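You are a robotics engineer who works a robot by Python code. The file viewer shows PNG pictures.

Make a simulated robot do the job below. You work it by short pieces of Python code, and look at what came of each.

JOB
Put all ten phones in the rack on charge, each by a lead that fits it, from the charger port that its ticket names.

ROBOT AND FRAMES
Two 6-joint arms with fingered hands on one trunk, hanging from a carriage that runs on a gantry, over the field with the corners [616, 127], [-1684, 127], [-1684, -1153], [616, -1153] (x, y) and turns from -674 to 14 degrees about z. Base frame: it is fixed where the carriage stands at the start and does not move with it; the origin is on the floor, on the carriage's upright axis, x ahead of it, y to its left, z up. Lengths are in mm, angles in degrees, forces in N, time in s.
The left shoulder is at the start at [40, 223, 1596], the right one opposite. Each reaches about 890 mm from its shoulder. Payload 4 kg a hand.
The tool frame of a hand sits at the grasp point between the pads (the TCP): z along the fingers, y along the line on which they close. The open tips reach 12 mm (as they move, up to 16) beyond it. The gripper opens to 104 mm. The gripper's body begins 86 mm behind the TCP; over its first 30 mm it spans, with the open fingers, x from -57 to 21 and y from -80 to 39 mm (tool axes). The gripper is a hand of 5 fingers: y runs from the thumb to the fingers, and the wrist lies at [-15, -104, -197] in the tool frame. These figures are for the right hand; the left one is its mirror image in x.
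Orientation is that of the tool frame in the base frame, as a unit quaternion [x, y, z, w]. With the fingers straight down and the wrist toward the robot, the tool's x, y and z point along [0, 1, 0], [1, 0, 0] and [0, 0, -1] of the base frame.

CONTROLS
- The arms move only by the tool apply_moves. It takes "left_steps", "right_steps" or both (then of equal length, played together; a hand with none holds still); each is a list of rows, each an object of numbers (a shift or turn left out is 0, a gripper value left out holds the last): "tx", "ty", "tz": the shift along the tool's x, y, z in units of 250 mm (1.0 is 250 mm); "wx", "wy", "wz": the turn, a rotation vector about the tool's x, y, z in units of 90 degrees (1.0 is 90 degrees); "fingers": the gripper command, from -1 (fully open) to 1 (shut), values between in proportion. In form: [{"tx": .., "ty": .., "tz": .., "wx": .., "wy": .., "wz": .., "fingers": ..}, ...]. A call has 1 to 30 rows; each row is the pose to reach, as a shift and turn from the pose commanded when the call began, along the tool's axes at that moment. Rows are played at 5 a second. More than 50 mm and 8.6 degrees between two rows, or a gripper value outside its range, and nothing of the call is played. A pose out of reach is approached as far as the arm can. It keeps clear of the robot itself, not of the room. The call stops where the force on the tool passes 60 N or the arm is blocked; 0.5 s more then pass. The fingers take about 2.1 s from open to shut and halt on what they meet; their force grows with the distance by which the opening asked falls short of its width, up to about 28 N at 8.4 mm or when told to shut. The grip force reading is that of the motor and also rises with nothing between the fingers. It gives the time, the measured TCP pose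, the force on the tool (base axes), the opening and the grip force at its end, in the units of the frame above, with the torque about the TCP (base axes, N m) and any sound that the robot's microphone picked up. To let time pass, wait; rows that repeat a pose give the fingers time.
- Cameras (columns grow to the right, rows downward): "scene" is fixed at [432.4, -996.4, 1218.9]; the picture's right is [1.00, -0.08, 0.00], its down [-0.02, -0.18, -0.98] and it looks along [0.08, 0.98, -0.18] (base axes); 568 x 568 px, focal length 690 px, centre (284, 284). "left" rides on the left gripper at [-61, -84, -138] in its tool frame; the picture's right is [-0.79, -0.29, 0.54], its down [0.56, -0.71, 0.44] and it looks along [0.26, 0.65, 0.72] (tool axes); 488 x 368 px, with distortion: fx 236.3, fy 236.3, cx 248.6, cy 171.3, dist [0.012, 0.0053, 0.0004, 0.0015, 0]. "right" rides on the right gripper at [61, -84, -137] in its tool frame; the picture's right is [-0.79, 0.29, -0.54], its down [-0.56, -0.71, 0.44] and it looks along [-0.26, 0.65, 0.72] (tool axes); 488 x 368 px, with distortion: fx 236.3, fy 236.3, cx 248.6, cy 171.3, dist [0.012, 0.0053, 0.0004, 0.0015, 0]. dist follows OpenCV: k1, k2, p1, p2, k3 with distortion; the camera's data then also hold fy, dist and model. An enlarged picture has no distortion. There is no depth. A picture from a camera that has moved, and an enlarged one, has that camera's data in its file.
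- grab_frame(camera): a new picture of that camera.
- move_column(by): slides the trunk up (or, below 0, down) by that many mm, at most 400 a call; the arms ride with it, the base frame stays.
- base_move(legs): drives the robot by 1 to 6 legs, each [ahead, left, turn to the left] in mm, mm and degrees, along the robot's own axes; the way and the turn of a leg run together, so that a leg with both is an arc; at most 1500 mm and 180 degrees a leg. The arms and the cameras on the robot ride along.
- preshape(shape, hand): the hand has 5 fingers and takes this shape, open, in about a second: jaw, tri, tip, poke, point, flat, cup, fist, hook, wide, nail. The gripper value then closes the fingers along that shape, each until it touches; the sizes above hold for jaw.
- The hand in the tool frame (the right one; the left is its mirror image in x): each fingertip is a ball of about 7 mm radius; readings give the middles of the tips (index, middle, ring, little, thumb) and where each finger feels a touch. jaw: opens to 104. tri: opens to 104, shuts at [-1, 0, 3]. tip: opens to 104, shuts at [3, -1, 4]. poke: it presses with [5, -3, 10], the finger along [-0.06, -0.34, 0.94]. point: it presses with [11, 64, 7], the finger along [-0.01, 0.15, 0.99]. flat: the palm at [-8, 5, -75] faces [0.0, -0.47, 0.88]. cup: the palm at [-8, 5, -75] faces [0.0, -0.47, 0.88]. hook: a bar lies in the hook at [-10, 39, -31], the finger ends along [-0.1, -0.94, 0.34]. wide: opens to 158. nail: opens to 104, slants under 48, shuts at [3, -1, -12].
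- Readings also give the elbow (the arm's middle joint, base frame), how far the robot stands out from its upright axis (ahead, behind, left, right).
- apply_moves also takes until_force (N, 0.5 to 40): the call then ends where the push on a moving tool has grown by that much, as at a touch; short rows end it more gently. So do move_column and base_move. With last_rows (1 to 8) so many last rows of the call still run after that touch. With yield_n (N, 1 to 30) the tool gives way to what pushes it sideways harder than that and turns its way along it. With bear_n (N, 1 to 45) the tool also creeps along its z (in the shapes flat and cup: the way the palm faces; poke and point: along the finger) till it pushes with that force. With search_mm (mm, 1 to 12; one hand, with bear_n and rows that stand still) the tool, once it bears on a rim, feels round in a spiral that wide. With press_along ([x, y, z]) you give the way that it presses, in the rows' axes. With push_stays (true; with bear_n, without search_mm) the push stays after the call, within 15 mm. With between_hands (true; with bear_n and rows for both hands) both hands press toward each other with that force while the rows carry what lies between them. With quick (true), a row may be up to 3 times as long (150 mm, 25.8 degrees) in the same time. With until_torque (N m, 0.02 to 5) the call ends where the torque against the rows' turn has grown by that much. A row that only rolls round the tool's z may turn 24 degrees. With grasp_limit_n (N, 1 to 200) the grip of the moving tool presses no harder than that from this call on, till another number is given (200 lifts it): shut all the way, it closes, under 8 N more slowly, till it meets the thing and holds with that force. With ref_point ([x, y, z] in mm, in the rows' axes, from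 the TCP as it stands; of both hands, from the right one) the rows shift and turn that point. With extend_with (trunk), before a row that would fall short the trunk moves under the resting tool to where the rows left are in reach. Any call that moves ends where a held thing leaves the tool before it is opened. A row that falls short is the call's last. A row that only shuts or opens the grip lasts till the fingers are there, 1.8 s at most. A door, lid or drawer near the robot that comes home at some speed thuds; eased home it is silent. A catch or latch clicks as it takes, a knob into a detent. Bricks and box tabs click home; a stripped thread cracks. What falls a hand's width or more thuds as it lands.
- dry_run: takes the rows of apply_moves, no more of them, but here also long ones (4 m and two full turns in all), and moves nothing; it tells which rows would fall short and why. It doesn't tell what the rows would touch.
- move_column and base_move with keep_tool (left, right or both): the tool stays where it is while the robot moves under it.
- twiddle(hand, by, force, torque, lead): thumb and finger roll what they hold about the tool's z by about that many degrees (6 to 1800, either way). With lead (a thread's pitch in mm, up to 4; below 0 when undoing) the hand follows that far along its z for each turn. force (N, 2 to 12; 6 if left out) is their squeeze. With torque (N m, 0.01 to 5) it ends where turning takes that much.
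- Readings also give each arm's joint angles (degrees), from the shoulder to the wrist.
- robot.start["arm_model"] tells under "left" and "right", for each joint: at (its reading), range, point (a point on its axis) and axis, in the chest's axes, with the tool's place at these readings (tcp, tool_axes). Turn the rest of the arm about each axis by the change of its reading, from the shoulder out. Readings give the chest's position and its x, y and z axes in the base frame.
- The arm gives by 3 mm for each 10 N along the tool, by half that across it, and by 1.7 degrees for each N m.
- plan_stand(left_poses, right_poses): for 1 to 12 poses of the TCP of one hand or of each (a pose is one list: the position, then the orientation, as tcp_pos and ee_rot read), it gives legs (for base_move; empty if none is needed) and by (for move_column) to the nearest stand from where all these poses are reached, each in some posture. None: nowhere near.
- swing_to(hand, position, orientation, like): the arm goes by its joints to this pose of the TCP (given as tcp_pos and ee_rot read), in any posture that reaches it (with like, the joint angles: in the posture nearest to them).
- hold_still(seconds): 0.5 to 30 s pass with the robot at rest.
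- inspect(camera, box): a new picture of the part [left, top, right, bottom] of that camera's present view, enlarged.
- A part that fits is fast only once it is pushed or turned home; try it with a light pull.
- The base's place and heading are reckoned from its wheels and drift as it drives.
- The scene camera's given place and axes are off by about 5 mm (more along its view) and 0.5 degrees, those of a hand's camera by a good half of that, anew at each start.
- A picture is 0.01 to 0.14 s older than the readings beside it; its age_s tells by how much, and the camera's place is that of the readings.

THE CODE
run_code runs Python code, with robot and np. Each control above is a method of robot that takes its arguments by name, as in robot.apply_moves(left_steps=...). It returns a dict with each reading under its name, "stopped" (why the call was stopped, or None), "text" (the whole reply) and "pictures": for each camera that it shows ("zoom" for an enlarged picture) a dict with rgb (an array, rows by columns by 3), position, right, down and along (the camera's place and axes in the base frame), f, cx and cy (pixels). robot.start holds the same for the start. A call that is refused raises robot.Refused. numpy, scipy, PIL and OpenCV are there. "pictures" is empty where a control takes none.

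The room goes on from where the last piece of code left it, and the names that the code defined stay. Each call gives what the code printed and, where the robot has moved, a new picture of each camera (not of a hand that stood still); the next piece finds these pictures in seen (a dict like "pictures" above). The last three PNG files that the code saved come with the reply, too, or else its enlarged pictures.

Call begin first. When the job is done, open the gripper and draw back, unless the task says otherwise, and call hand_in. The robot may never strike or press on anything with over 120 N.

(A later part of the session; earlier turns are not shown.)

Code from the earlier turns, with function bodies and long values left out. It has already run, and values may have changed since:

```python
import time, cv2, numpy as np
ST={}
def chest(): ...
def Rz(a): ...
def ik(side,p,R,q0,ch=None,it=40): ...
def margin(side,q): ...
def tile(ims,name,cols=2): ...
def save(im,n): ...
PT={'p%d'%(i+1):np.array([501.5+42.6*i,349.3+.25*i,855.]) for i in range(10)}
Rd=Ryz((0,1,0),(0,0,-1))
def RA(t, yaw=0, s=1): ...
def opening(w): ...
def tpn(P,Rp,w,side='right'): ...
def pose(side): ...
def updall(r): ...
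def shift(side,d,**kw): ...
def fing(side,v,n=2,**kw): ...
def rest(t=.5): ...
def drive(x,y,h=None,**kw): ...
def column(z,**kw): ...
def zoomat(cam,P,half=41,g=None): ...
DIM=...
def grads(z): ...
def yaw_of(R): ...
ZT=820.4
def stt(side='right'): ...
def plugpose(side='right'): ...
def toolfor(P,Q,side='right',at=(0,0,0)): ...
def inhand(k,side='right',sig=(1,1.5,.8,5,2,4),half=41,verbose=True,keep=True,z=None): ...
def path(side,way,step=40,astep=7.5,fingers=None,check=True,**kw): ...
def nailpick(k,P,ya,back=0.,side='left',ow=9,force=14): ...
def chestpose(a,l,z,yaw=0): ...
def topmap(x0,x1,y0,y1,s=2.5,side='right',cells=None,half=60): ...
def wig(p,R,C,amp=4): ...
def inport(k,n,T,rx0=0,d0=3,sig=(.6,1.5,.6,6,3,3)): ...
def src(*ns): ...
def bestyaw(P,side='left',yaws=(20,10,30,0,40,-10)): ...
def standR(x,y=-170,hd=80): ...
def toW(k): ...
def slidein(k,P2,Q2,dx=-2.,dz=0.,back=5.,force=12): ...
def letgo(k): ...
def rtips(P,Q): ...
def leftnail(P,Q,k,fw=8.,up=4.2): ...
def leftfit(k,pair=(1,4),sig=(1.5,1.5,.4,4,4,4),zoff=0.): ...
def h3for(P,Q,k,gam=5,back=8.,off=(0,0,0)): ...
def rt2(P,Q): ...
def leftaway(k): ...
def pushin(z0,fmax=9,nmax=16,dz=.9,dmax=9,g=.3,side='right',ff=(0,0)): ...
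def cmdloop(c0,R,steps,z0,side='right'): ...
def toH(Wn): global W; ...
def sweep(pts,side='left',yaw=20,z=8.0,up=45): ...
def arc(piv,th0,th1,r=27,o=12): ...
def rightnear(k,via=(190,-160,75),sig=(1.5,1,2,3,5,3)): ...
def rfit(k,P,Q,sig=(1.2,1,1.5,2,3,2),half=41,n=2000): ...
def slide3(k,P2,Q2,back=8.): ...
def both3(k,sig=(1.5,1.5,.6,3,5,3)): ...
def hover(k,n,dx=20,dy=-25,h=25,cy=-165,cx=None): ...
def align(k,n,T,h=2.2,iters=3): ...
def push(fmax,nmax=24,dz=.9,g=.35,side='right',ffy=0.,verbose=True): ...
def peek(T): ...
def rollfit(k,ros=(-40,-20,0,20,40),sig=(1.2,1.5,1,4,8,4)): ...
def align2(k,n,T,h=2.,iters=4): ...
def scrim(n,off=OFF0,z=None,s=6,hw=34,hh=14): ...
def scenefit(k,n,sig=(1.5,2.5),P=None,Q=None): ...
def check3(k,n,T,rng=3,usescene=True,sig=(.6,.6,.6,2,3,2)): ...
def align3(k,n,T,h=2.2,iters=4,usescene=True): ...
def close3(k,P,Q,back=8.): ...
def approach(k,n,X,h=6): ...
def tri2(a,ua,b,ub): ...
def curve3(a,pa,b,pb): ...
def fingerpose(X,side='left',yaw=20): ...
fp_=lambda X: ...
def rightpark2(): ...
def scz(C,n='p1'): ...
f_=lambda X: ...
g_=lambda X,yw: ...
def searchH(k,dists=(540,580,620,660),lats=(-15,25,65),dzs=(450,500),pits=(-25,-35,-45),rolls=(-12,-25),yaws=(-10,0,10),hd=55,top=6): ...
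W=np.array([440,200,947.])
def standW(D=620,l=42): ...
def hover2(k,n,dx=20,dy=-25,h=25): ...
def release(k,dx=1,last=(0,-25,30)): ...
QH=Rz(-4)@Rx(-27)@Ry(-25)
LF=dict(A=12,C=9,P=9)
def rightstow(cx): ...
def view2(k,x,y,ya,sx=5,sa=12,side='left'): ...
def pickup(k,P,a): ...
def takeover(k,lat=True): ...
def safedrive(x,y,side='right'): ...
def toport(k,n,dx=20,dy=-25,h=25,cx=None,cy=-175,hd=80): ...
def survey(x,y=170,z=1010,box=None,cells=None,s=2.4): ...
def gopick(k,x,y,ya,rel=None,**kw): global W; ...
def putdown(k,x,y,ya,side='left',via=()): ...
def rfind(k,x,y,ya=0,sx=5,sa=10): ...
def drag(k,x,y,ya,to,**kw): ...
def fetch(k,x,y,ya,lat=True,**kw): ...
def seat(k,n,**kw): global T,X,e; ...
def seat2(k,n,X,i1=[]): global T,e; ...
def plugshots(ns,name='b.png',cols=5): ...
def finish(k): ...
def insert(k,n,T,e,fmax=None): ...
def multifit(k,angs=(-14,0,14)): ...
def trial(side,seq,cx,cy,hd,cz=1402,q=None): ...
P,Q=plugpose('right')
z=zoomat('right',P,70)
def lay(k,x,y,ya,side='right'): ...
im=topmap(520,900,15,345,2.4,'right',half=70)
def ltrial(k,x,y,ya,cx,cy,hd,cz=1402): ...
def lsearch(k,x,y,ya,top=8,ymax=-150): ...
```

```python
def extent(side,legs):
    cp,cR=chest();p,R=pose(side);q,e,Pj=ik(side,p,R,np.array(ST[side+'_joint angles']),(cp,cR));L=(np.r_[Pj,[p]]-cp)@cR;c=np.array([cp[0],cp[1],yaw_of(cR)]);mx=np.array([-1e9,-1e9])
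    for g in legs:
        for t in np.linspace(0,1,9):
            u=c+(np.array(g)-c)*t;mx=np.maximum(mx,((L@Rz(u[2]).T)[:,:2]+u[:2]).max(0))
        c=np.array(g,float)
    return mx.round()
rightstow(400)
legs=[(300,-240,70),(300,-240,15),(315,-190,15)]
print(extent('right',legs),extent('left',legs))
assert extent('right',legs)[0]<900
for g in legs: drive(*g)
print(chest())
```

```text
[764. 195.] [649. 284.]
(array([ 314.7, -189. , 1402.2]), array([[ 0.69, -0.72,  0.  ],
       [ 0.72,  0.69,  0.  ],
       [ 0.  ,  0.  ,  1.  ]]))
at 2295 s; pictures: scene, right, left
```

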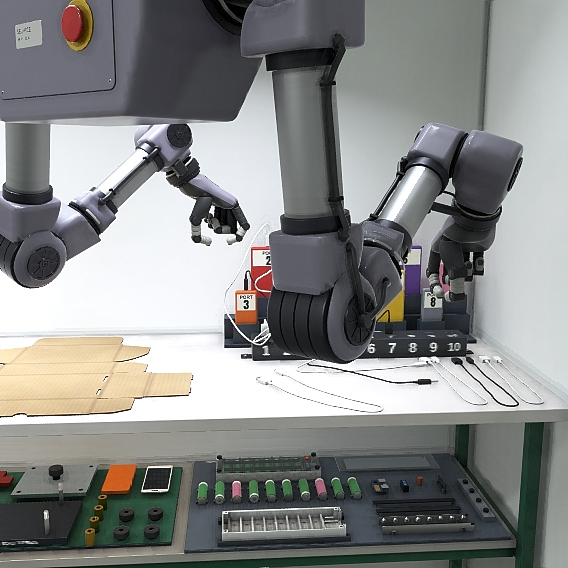

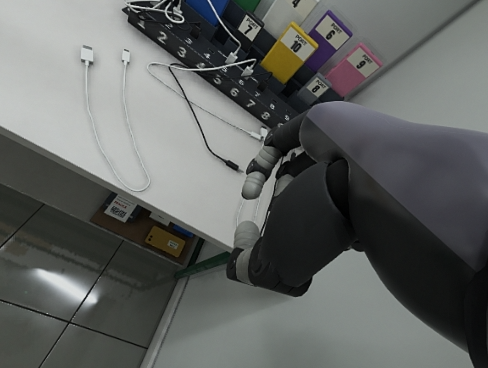

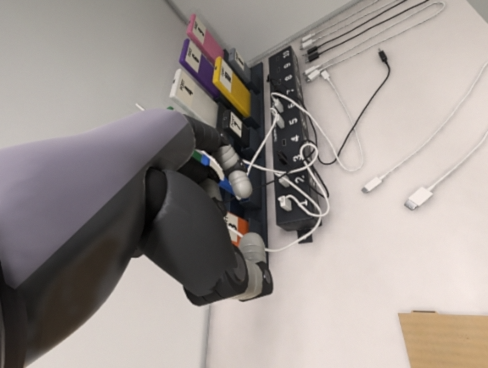

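```python
print(ST['robot x, y, heading'],ST['stopped'],ST.get('cut short'));print(ST['text'][:1500])
import dis
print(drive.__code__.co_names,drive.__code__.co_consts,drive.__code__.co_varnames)
```

```text
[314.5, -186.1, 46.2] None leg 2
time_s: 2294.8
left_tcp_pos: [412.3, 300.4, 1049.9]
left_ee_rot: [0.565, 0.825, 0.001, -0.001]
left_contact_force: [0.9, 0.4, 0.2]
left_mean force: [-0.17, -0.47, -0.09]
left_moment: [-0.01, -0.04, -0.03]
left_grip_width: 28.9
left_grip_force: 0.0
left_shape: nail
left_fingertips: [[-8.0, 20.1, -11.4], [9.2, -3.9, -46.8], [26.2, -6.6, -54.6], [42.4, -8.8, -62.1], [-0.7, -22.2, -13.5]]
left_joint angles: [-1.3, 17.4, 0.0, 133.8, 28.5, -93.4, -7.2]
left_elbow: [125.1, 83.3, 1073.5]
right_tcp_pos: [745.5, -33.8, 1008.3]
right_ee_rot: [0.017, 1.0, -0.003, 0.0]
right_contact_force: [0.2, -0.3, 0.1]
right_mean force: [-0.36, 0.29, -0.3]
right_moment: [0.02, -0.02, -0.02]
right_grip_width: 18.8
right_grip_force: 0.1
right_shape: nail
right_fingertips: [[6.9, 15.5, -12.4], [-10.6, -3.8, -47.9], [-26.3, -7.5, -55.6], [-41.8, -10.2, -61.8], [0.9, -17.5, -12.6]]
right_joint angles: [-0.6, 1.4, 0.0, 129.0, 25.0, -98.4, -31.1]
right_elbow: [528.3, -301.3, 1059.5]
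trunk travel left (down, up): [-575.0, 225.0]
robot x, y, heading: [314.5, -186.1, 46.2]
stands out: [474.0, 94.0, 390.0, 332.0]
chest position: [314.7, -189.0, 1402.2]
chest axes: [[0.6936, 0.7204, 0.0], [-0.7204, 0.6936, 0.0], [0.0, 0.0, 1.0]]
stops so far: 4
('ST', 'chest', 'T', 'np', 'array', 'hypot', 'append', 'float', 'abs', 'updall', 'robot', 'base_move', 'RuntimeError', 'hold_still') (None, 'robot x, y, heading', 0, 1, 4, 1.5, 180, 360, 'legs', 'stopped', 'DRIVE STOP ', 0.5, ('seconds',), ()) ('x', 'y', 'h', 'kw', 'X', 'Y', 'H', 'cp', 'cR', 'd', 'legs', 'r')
at 2295 s; pictures: none, as the robot has not moved
```

```python
r=robot.base_move(legs=[[0,0,-5]]);updall(r) if False else None
print(r['text'][:400]);print(r['robot x, y, heading'])
```

```text
time_s: 2295.5
left_tcp_pos: [412.3, 300.4, 1049.9]
left_ee_rot: [0.565, 0.825, 0.001, -0.001]
left_contact_force: [-1.5, 1.0, 0.7]
left_moment: [0.02, -0.01, -0.02]
left_grip_width: 28.9
left_grip_force: 0.2
left_shape: nail
left_fingertips: [[-8.0, 20.1, -11.4], [9.2, -3.9, -46.8], [26.2, -6.6, -54.6], [42.4, -8.8, -62.1], [-0.7, -22.2, -13.5]]
left_joint angles: [-1.3, 17.4, 0.0, 133.8, 28.5, -
[314.5, -186.1, 46.2]
at 2296 s; pictures: scene
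```

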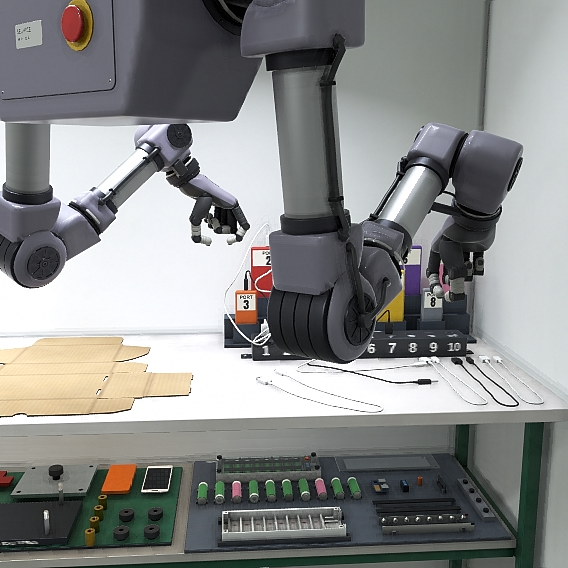

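```python
print(r['text'][-900:]);print({k:v for k,v in robot.start.items() if k in('robot x, y, heading','chest position','chest axes')})
```

```text
[9.2, -3.9, -46.8], [26.2, -6.6, -54.6], [42.4, -8.8, -62.1], [-0.7, -22.2, -13.5]]
left_joint angles: [-1.3, 17.4, 0.0, 133.8, 28.5, -93.4, -7.2]
left_elbow: [125.1, 83.3, 1073.5]
right_tcp_pos: [745.5, -33.8, 1008.3]
right_ee_rot: [0.017, 1.0, -0.003, 0.0]
right_contact_force: [0.3, 0.4, 0.6]
right_moment: [-0.01, 0.0, -0.02]
right_grip_width: 18.8
right_grip_force: 0.1
right_shape: nail
right_fingertips: [[6.9, 15.5, -12.4], [-10.6, -3.8, -47.9], [-26.3, -7.5, -55.6], [-41.8, -10.2, -61.8], [0.9, -17.5, -12.6]]
right_joint angles: [-0.6, 1.4, 0.0, 129.0, 25.0, -98.4, -31.1]
right_elbow: [528.3, -301.3, 1059.5]
trunk travel left (down, up): [-575.0, 225.0]
robot x, y, heading: [314.5, -186.1, 46.2]
stands out: [474.0, 94.0, 390.0, 332.0]
chest position: [314.7, -189.0, 1402.2]
chest axes: [[0.6936, 0.7204, 0.0], [-0.7204, 0.6936, 0.0], [0.0, 0.0, 1.0]]
stops so far: 4
cut short: leg 1
{'robot x, y, heading': [2.2, 1.4, -0.1], 'chest position': [0.1, 0.5, 1596.2], 'chest axes': [[1.0, 0.0, 0.0], [0.0, 1.0, 0.0], [0.0, 0.0, 1.0]]}
at 2296 s; pictures: none, as the robot has not moved
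```

```python
def lsearch(k,x,y,ya,top=8,ymax=-150,czs=(1402,1480,1550,1610),hds=(48,55)):
    out=[]
    for hd in hds:
      for cz in czs:
        for cx in np.arange(490,x-620,-40):
            for cy in np.arange(ymax,-460,-50):
                d=np.hypot(x-cx,y-cy)
                if d<330 or d>720: continue
                m,ey,q=ltrial(k,x,y,ya,cx,cy,hd,cz)
                if m>5: out.append((round(min(m,22)-(55-hd)/8-(cz-1402)/50,1),round(m),hd,int(cx),int(cy),cz,round(ey),q.round().tolist()))
    out.sort(reverse=True);return out[:top]
for o in lsearch('P',775,157,-89,top=14): print(o)
```

```text
at 2296 s; pictures: none, as the robot has not moved
```

```python
def yawlimit(x,y,cx,cy,hd,cz,mm=7):
    cp=np.array([cx,cy,cz]);H=Rz(hd);q=np.array([15.,5,0,80,0,-60,0]);best=None
    for ya in range(30,-121,-10):
        p,R=tpn(np.array([x,y,ZT+7]),RA(0,ya),10,'left');q,e,Pj=ik('left',p,R,q,(cp,H))
        if e<1 and margin('left',q)>mm: best=(ya,q.round().tolist())
        elif best: break
    return best
for x,y in[(775,157),(700,160),(620,160),(540,160)]:
    res=[]
    for cz in(1402,1500,1600):
        for cx in(490,420,350):
            for cy in(-150,-230,-310):
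                b=yawlimit(x,y,cx,cy,48,cz)
                if b: res.append((b[0],cx,cy,cz,b[1]))
    res.sort();print(x,y,res[:4])
```

```text
775 157 [(-90, 490, -230, 1402, [40.0, -13.0, 0.0, 32.0, 25.0, -89.0, -116.0]), (-70, 490, -150, 1500, [32.0, -16.0, 0.0, 24.0, 29.0, -63.0, -108.0]), (-60, 420, -230, 1402, [39.0, -16.0, 0.0, 33.0, 29.0, -71.0, -92.0]), (-60, 490, -310, 1402, [39.0, -6.0, 0.0, 35.0, 36.0, -78.0, -98.0])]
700 160 [(-120, 490, -230, 1402, [33.0, -14.0, 0.0, 41.0, 12.0, -107.0, -141.0]), (-100, 490, -150, 1500, [29.0, -15.0, 0.0, 29.0, 19.0, -82.0, -129.0]), (-90, 420, -230, 1402, [39.0, -13.0, 0.0, 34.0, 25.0, -90.0, -116.0]), (-90, 490, -310, 1402, [42.0, -3.0, 0.0, 30.0, 31.0, -94.0, -124.0])]
620 160 [(-120, 490, -150, 1500, [17.0, -14.0, 0.0, 47.0, 8.0, -97.0, -146.0]), (-110, 420, -150, 1500, [33.0, -15.0, 0.0, 19.0, 16.0, -81.0, -137.0]), (-110, 490, -230, 1500, [32.0, -6.0, 0.0, 25.0, 20.0, -88.0, -144.0]), (-100, 350, -230, 1402, [44.0, -13.0, 0.0, 23.0, 23.0, -90.0, -125.0])]
540 160 [(-120, 420, -230, 1500, [33.0, -7.0, 0.0, 21.0, 14.0, -88.0, -151.0]), (-120, 420, -150, 1500, [15.0, -13.0, 0.0, 50.0, 8.0, -98.0, -146.0]), (-120, 490, -230, 1500, [17.0, -3.0, 0.0, 49.0, 15.0, -101.0, -153.0]), (-120, 490, -150, 1500, [5.0, -9.0, 0.0, 65.0, 10.0, -104.0, -149.0])]
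at 2296 s; pictures: none, as the robot has not moved
```

```python
drive(250,-330,48)
column(1560) if False else None
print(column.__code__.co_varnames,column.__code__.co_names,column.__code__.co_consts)
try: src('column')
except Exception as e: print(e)
```

```text
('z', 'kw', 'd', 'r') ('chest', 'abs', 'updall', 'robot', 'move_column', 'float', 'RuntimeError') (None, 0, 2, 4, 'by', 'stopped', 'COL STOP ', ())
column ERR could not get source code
at 2298 s; pictures: scene, right, left
```

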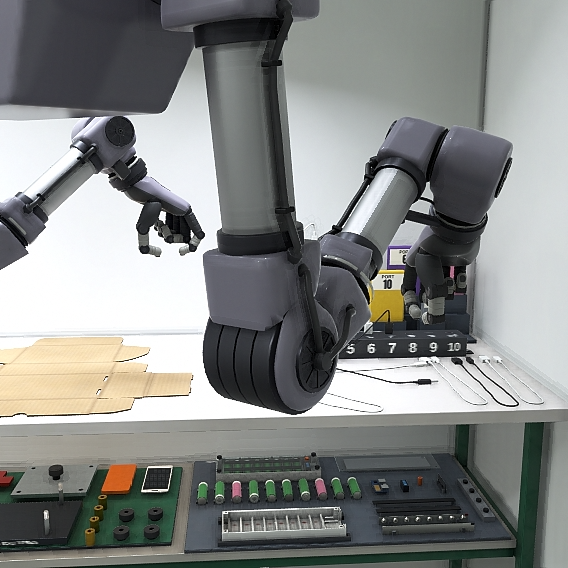

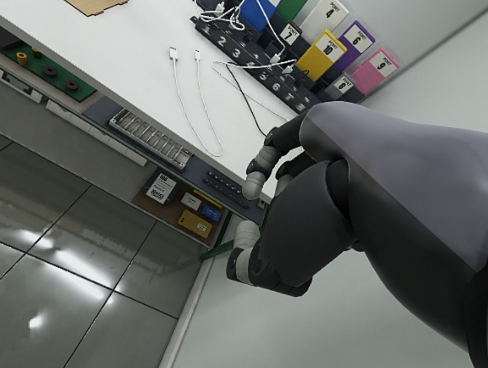

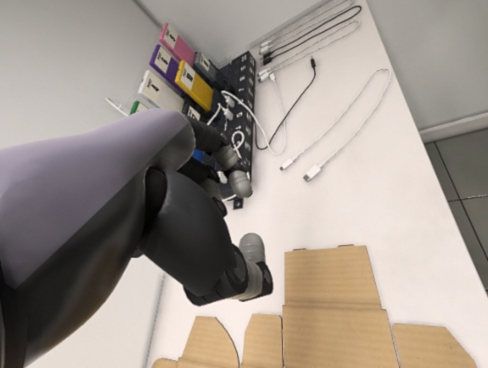

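```python
column(1560)
drive(-50,-450,90)
ims=[robot.grab_frame(camera=c)['pictures'][c]['rgb'] for c in('left','right')]
drive(-50,-450,150)
ims+=[robot.grab_frame(camera=c)['pictures'][c]['rgb'] for c in('left','right')]
print(ST['robot x, y, heading']);tile(ims,'a.png',2)
```

```text
[-46.7, -449.4, 151.4]
at 2309 s; pictures: scene, right, left, a.png
```

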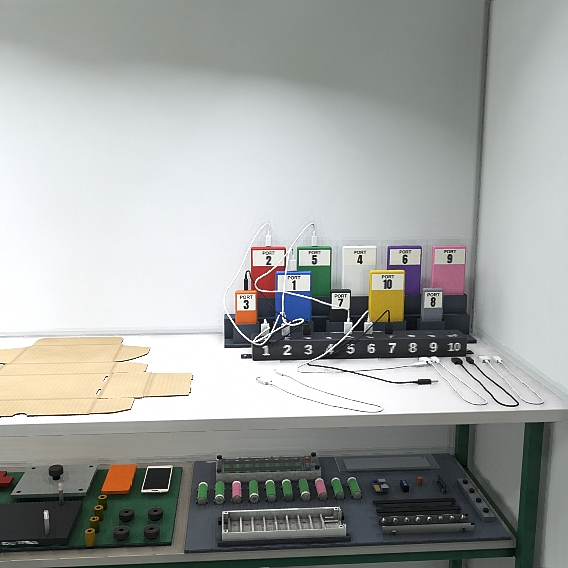

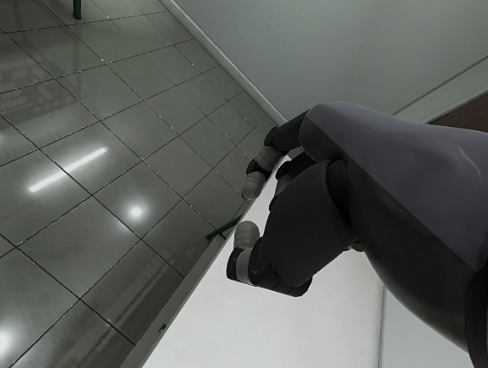

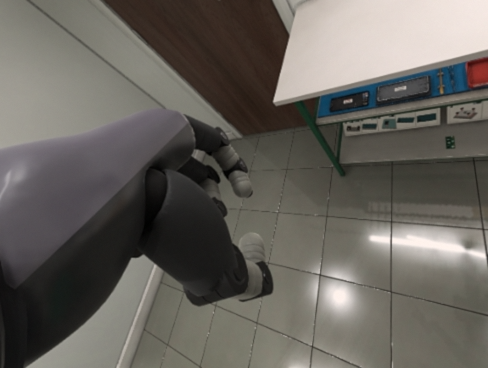

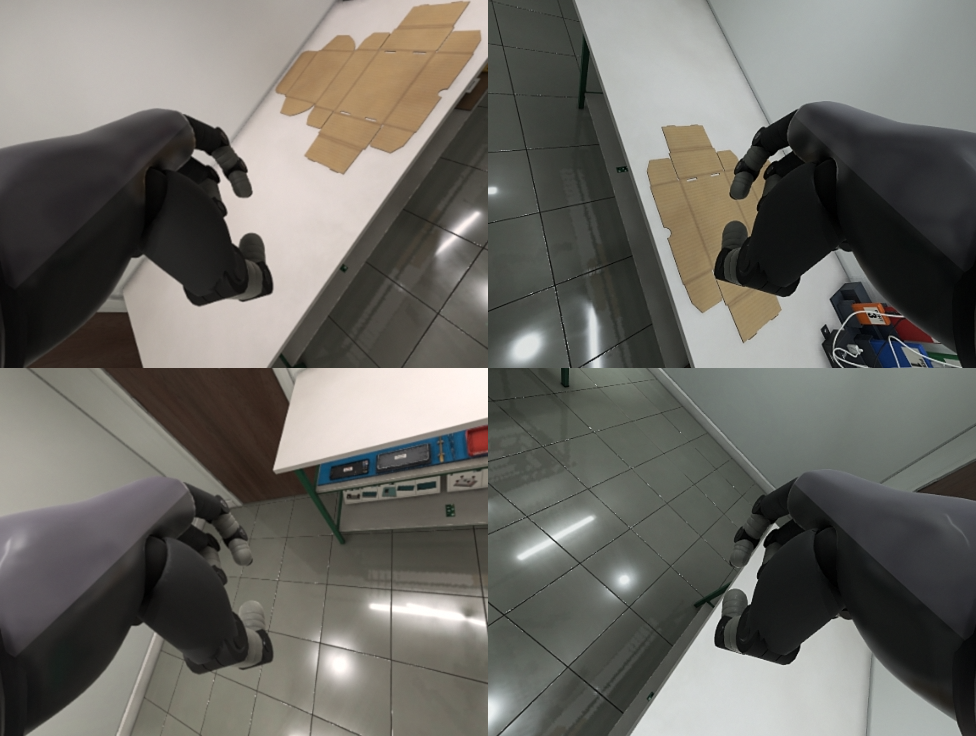

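```python
ims=[]
for h in(210,270):
    drive(-50,-450,h);print(ST['robot x, y, heading'],round(yaw_of(chest()[1]),1))
    ims+=[robot.grab_frame(camera=c)['pictures'][c]['rgb'] for c in('left','right')]
tile(ims,'a.png',2)
```

```text
[-49.7, -448.7, -149.0] -149.1
[-45.6, -451.8, -91.0] -91.0
at 2316 s; pictures: scene, right, left, a.png
```

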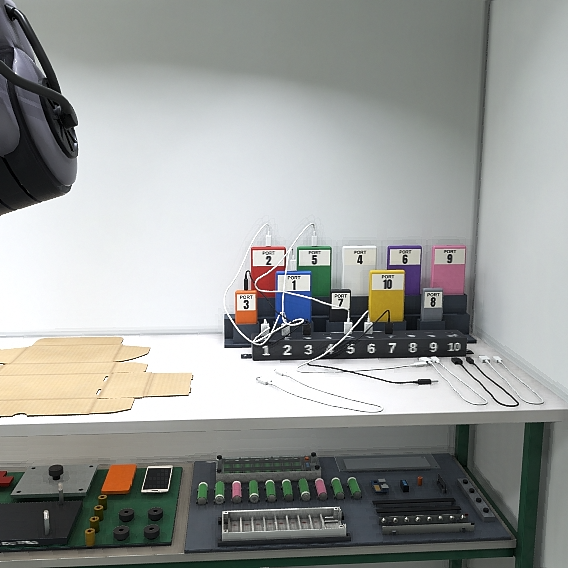

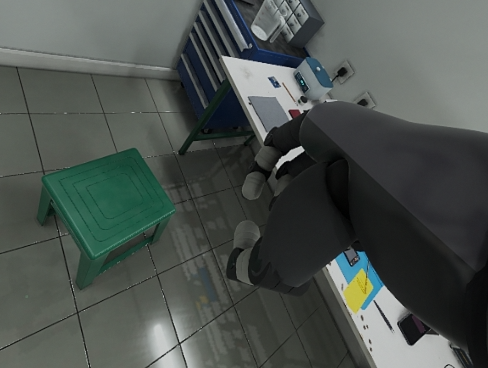

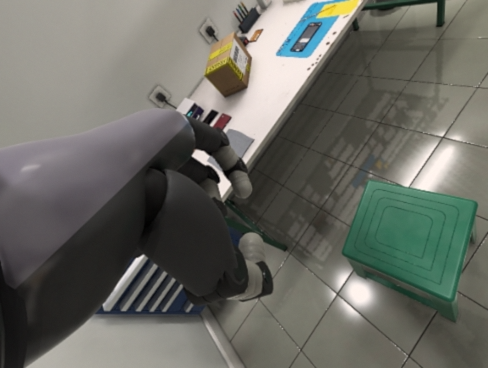

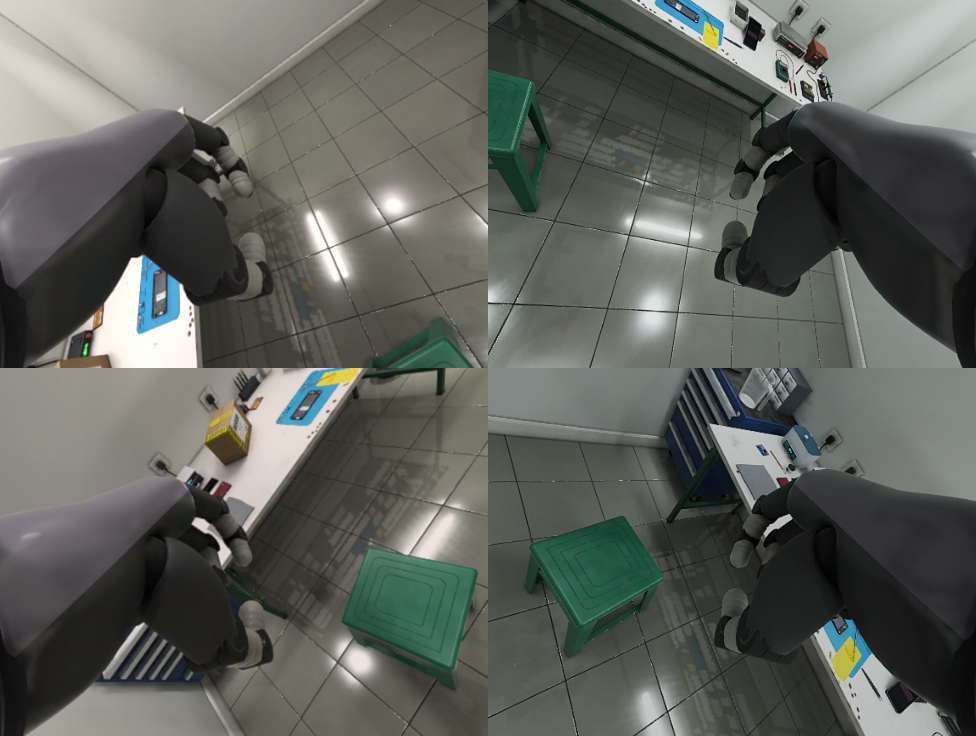

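```python
for h in(-30,10,35):
    drive(-50,-450,h);print(ST['robot x, y, heading'],round(yaw_of(chest()[1]),1))
```

```text
[-47.3, -451.9, -31.2] -31.0
[-51.4, -448.1, 10.0] 10.1
[-51.0, -448.3, 35.3] 35.4
at 2324 s; pictures: scene, right, left
```

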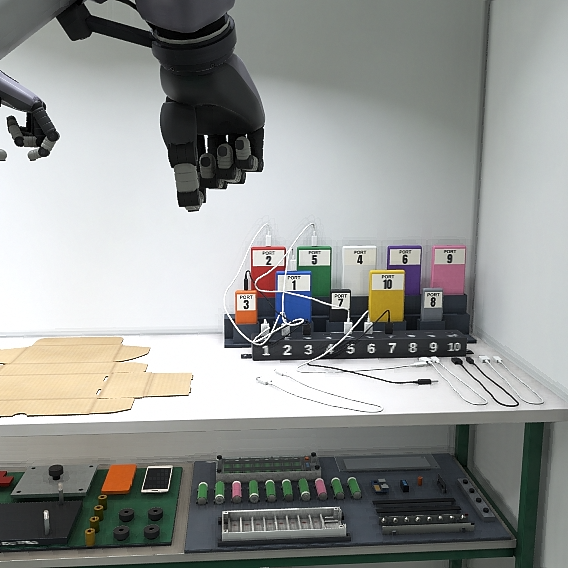

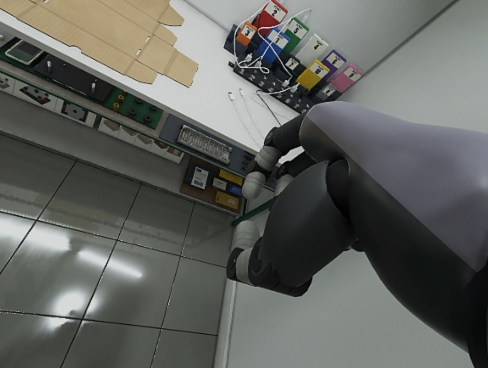

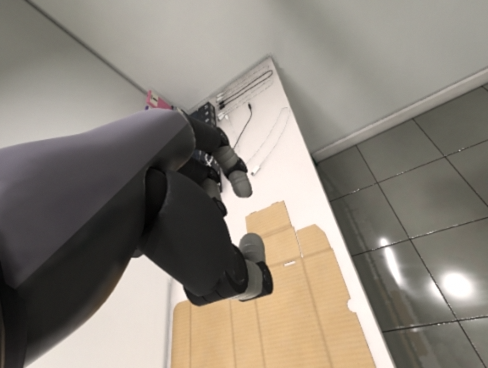

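```python
drive(0,-400,92);print(ST['robot x, y, heading'])
drive(200,-330,30);column(1402)
legs=[(315,-240,15),(315,-195,15)]
print(extent('right',legs),extent('left',legs))
for g in legs: drive(*g)
print(ST['robot x, y, heading'],chest())
path('left',[tpn(np.array([700,120,ZT+150]),RA(0,-50),8.5,'left'),tpn(np.array([760,140,ZT+110]),RA(0,-75),8.5,'left')])
P,a,s,im=view2('P',775,157,-89);save(im,'a.png');print(ST['left_joint angles'])
```

```text
[-0.1, -403.6, 91.8]
[ 765. -285.] [649. 207.]
[313.3, -194.3, 15.5] (array([ 315.1, -194.5, 1402.3]), array([[ 0.96, -0.26,  0.  ],
       [ 0.26,  0.96,  0.  ],
       [ 0.  ,  0.  ,  1.  ]]))
P [774.4 156.3 824.7] -87.3 0.68
[36.7, 4.1, 0.0, 49.0, 42.8, -87.8, -93.0]
at 2345 s; pictures: scene, right, left, a.png
```

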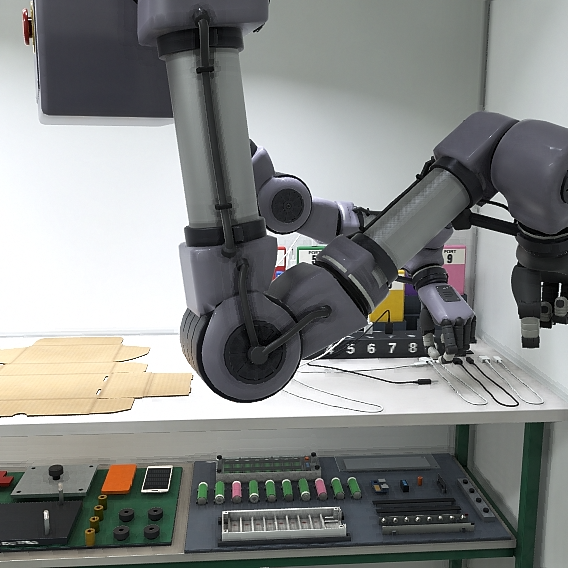

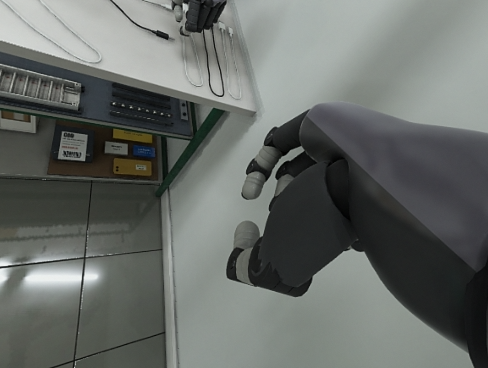

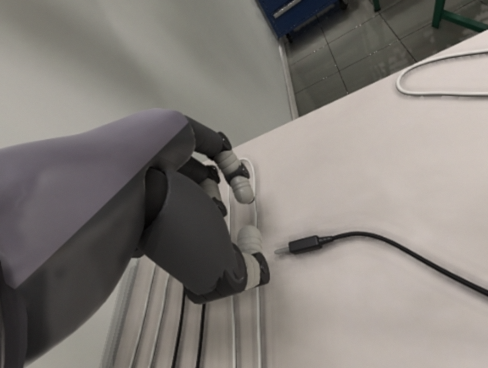

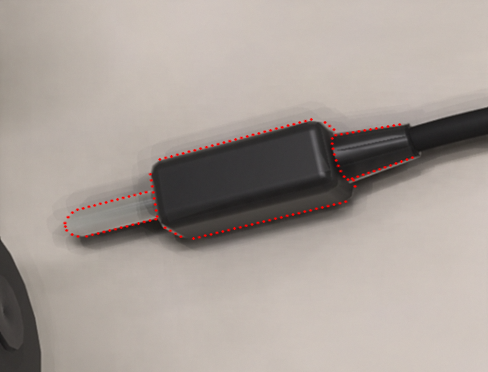

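```python
def keepgo(side,x,y,h):
    cp,cR=chest();p,R=pose(side);q=np.array(ST[side+'_joint angles']);H=yaw_of(cR);m=99
    for t in np.linspace(0,1,9)[1:]:
        q,e,P=ik(side,p,R,q,(cp+(np.array([x,y,cp[2]])-cp)*t,Rz(H+(h-H)*t)));m=min(m,margin(side,q))
        if e>2 or m<4 or P[:,0].max()>945: raise RuntimeError('keepgo %s %s'%(q,e))
    o='left' if side=='right' else 'right';ex=extent(o,[(x,y,h)])
    if ex[0]>925: raise RuntimeError('other arm %s'%ex)
    drive(x,y,h,keep_tool=side);print('margin',round(m),'tool moved',np.linalg.norm(pose(side)[0]-p).round(1))
def pickup2(k,P,a,Wxy):
    global W
    nailpick(k,P,a,back=-7.5,force=LF[k])
    P,Q=plugpose('left');W=np.array([Wxy[0],Wxy[1],chest()[0][2]-460]);hd=yaw_of(chest()[1])
    path('left',[toolfor(P+[0,-5,35],Q,'left'),toolfor(W+[10,0,-35],Rz(max(a,-15) if hd<50 else a),'left')],step=25)
    c=W-Rz(55)@[605,22,0];keepgo('left',c[0],c[1],55)
    W=chest()[0]+Rz(55)@[605,22,0];W[2]=chest()[0][2]-460
    path('left',[toolfor(W,QH,'left')],step=25);rest();stt('left')
    if ST['left_grip_width']<DIM[k]['w']-8.5 or ST['left_grip_force']<2: print('WEAK LEFT HOLD')
    z,im=inhand(k,'left',sig=(1,1.5,.8,5,4,4));return z['score'],im
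s,i1=pickup2('P',P,a,(700,130));save(i1,'a.png')
```

```text
F [0.0, 0.2, 0.3] w 17.6 gf 0.0 touch ----t tipz [828.4, 828.2]
F [-1.0, -0.7, 2.6] w 6.8 gf 5.2 touch i---t tipz [825.9, 826.3]
F [0.1, -0.1, -0.7] w 4.7 gf 8.6 touch i---t tipz [841.7, 840.8]
margin 6 tool moved 5.4
F [-0.1, -0.3, -0.9] w 4.2 gf 8.4 touch i---t tipz [945.2, 937.3]
fit 0.77 moved [-1.11  0.13 -0.59 -2.68 -6.24  0.13] sd [0.3 0.3 0.6 0.9 1.  0.4] tips in plug [10.4  4.8  2.2] [-8.6  7.2  4.9]
at 2369 s; pictures: scene, right, left, a.png
```

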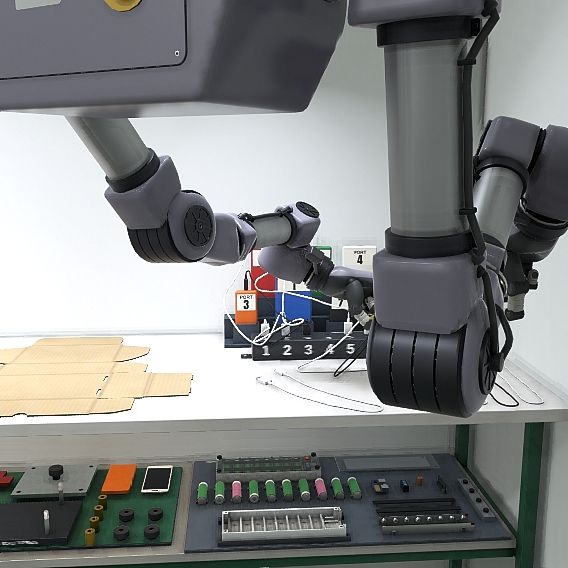

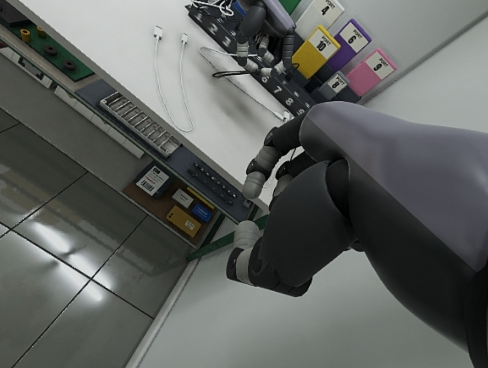

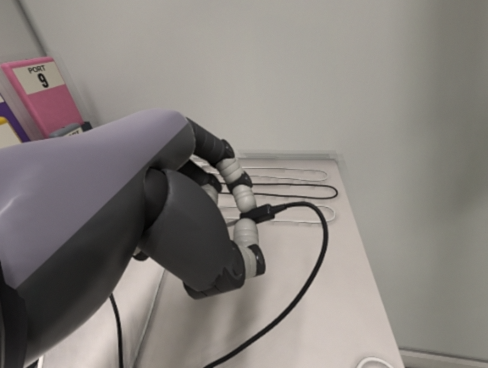

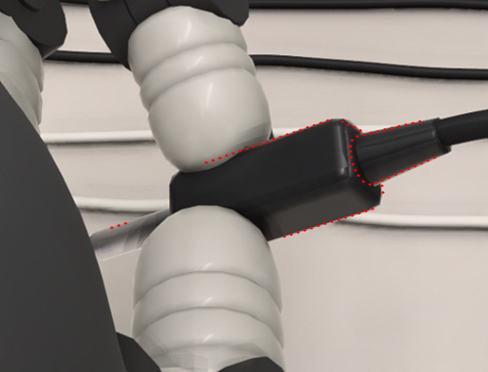

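```python
ims=takeover('P',True);tile(ims,'a.png',3)
```

```text
R 0.63 [ 1.01  1.14 -0.77  5.21  9.71  1.81] rtips [[35.9, -22.7, 25.2], [38.1, -24.7, -8.2]]
R 0.68 [ 0.05  0.26  0.31 -0.4  -3.29 -0.24] rtips [[2.4, -9.2, 16.3], [-3.2, -8.0, -16.7]]
F [-0.4, 0.1, 0.7] w 3.7 gf 12.7 touch i---t tipz [952.0, 936.0]
[[-1.2, -8.1, 9.2], [0.6, -8.4, -11.2]]
L 0.76 [-0.43 -0.27 -0.66 -2.03 -5.83  0.86] R 0.62 [ 0.57 -0.04  0.67  0.74  0.83  0.76] rtips [[0.8, -8.5, 9.6], [-0.7, -8.0, -10.7]]
at 2383 s; pictures: scene, right, left, a.png
```

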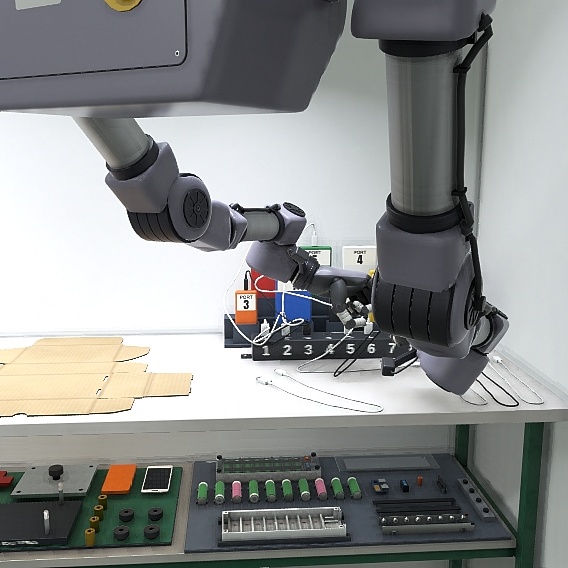

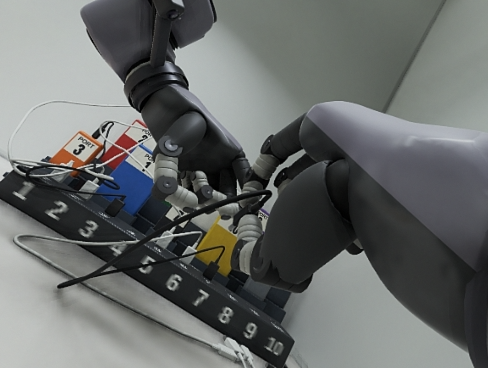

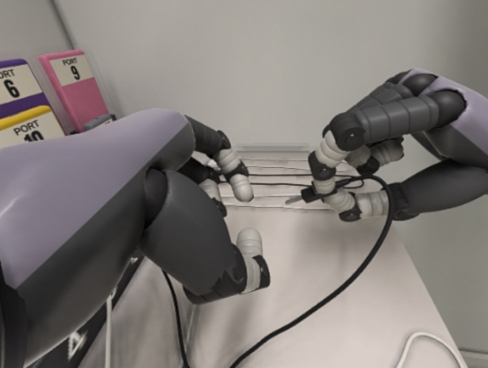

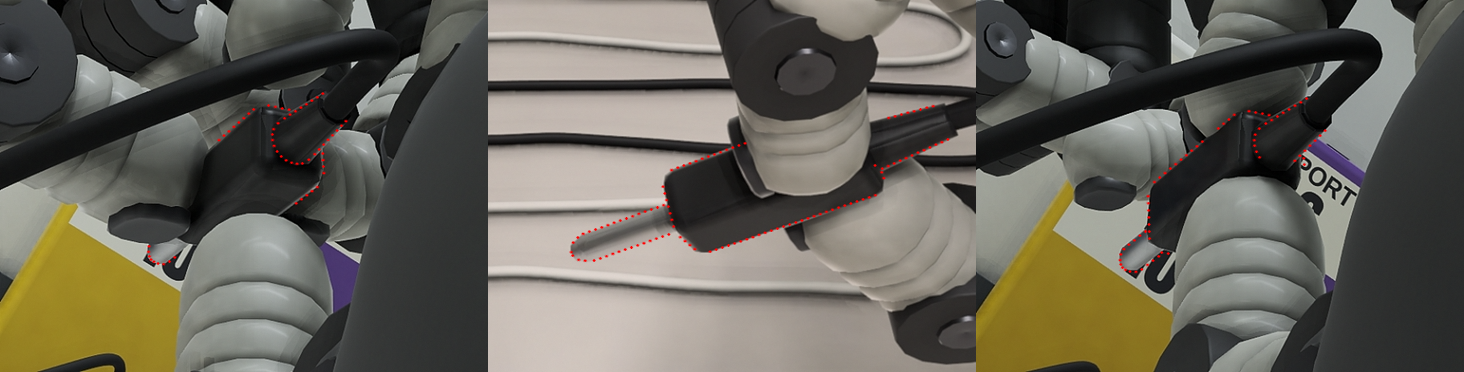

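```python
print(PT['f7'])
X,s,i1=toport('P','f7')
tile(i1,'a.png',2)
```

```text
[666.3 430.7 939.4]
F [0.0, -0.4, -1.0] w 3.3 gf 12.7 touch i---t tipz [998.2, 998.5]
fit 0.59 moved [-0.59  0.52 -0.5  -0.78  1.17 -0.69] sd [0.3 0.5 0.3 0.2 2.  0.3] tips in plug [ 0.2 -8.5  7.8] [ -0.5  -8.6 -10.2]
[666.45 431.45 939.4 ] 0.94 [0.15 0.75 0.  ] [25.9, -2.0, 0.0, 81.8, -6.3, -67.9, 13.3]
at 2406 s; pictures: scene, right, left, a.png
```

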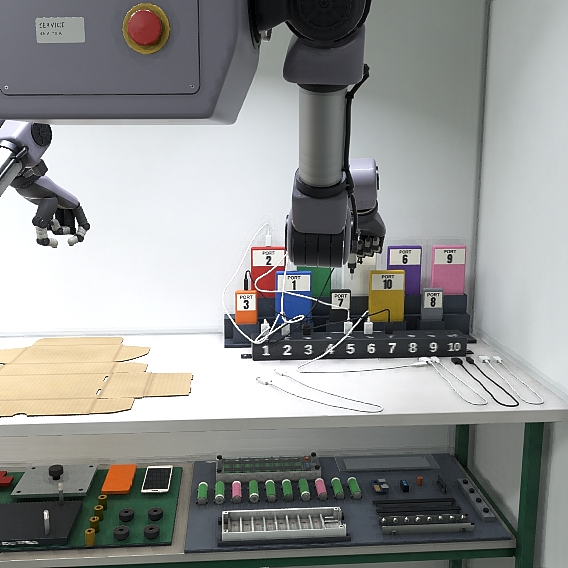

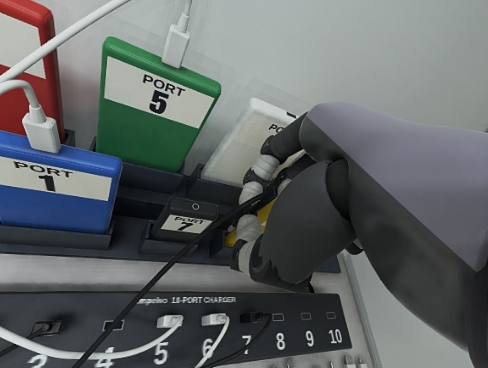

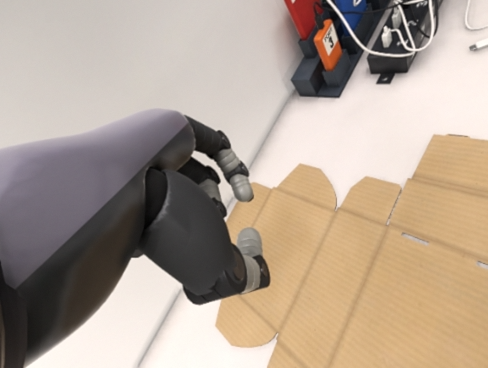

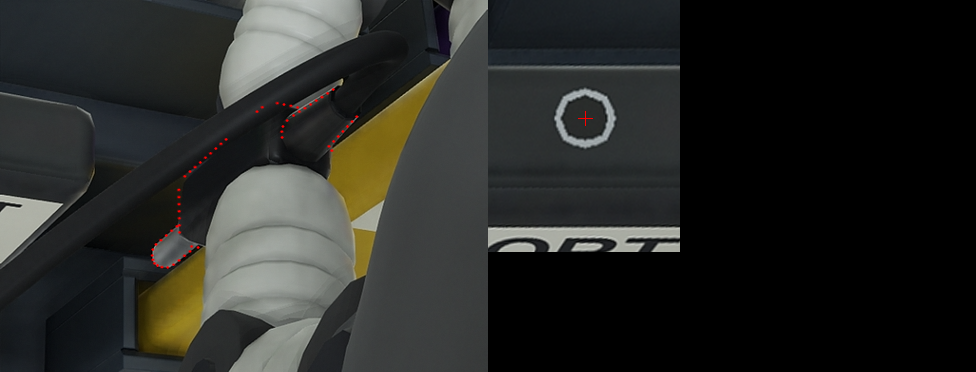

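```python
ok=seat2('P','f7',X)
```

```text
scene 0.74 dx 2.2 h 8.2 est h 7.9 tilt y -0.3
  hand: plug 0.40 rim 0.75 vis 1.00 T-PT [-1.2  0.1 -0.4] e [2.7 1.2 8.2] tilt [ 0.1 -0.6 -2.8]
scene 0.65 dx -0.1 h 2.9 est h 2.3 tilt y 1.7
  hand: plug 0.44 rim 1.18 vis 0.78 T-PT [-1.6 -0.2 -0.7] e [0.4 0.3 2.9] tilt [-0.8  0.3 -0.4]
scene 0.43 dx -0.4 h -9.4 est h -16.0 tilt y 0.8
   >> heard: snap
0.9/0.1:(-0,0,8.0) 1.8/-0.4:(0,-0,9.9) 2.7/-0.2:(-1,-1,10.6) 3.6/4.5:(-1,-0,8.5) | lat [-0.  -0.1] gf 13.0
SNAP
at 2431 s; pictures: scene, right, a.png
```

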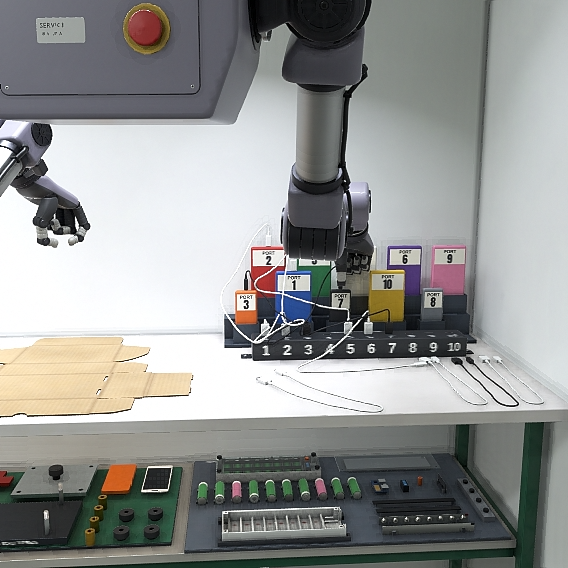

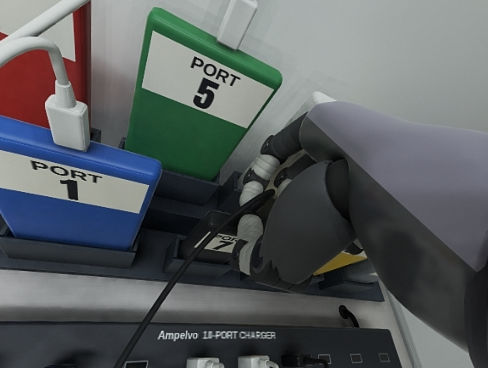

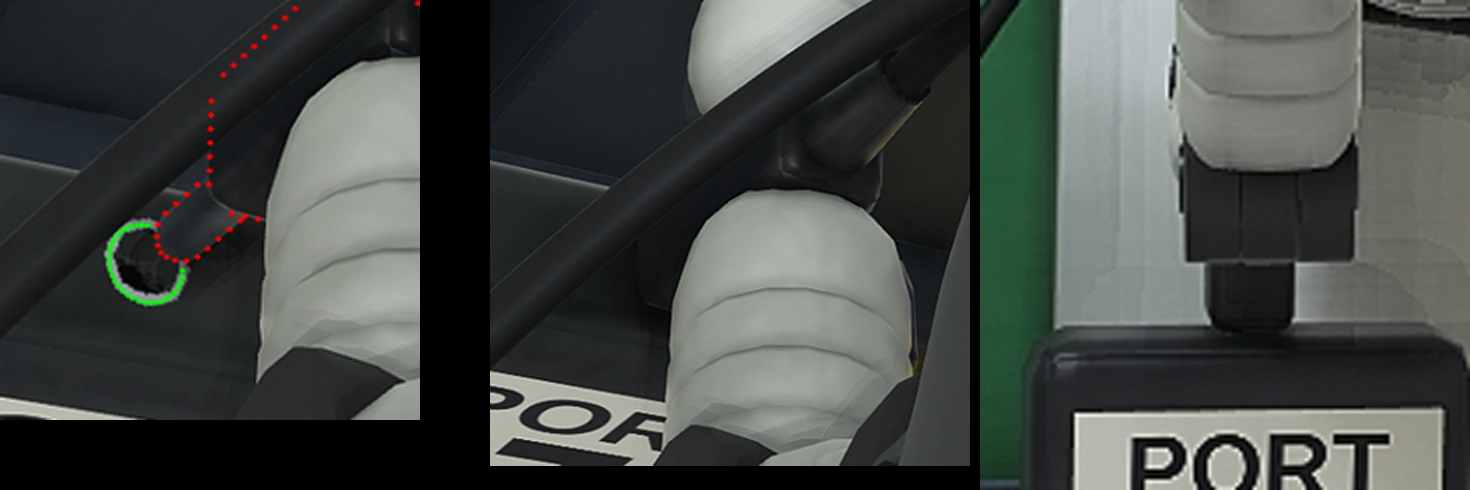

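```python
release('P',dx=.8,last=(0,-15,45))
im=survey(700,130,1030,box=(440,860,15,345),s=2.4)
z1=zoomat('right',np.array([610,345,900.]),110);z2=zoomat('scene',np.array([620,345,930.]),150)
save(im,'a.png');tile([z1['rgb'],z2['rgb']],'b.png',2)
```

```text
F [0.8, 0.2, 6.8] w 4.8 gf 12.7 touch i---t tipz [955.0, 955.0]
F [0.1, -0.2, 0.0] w 16.9 gf 0.0 touch None tipz [1019.4, 1018.4]
at 2444 s; pictures: scene, right, a.png, b.png
```

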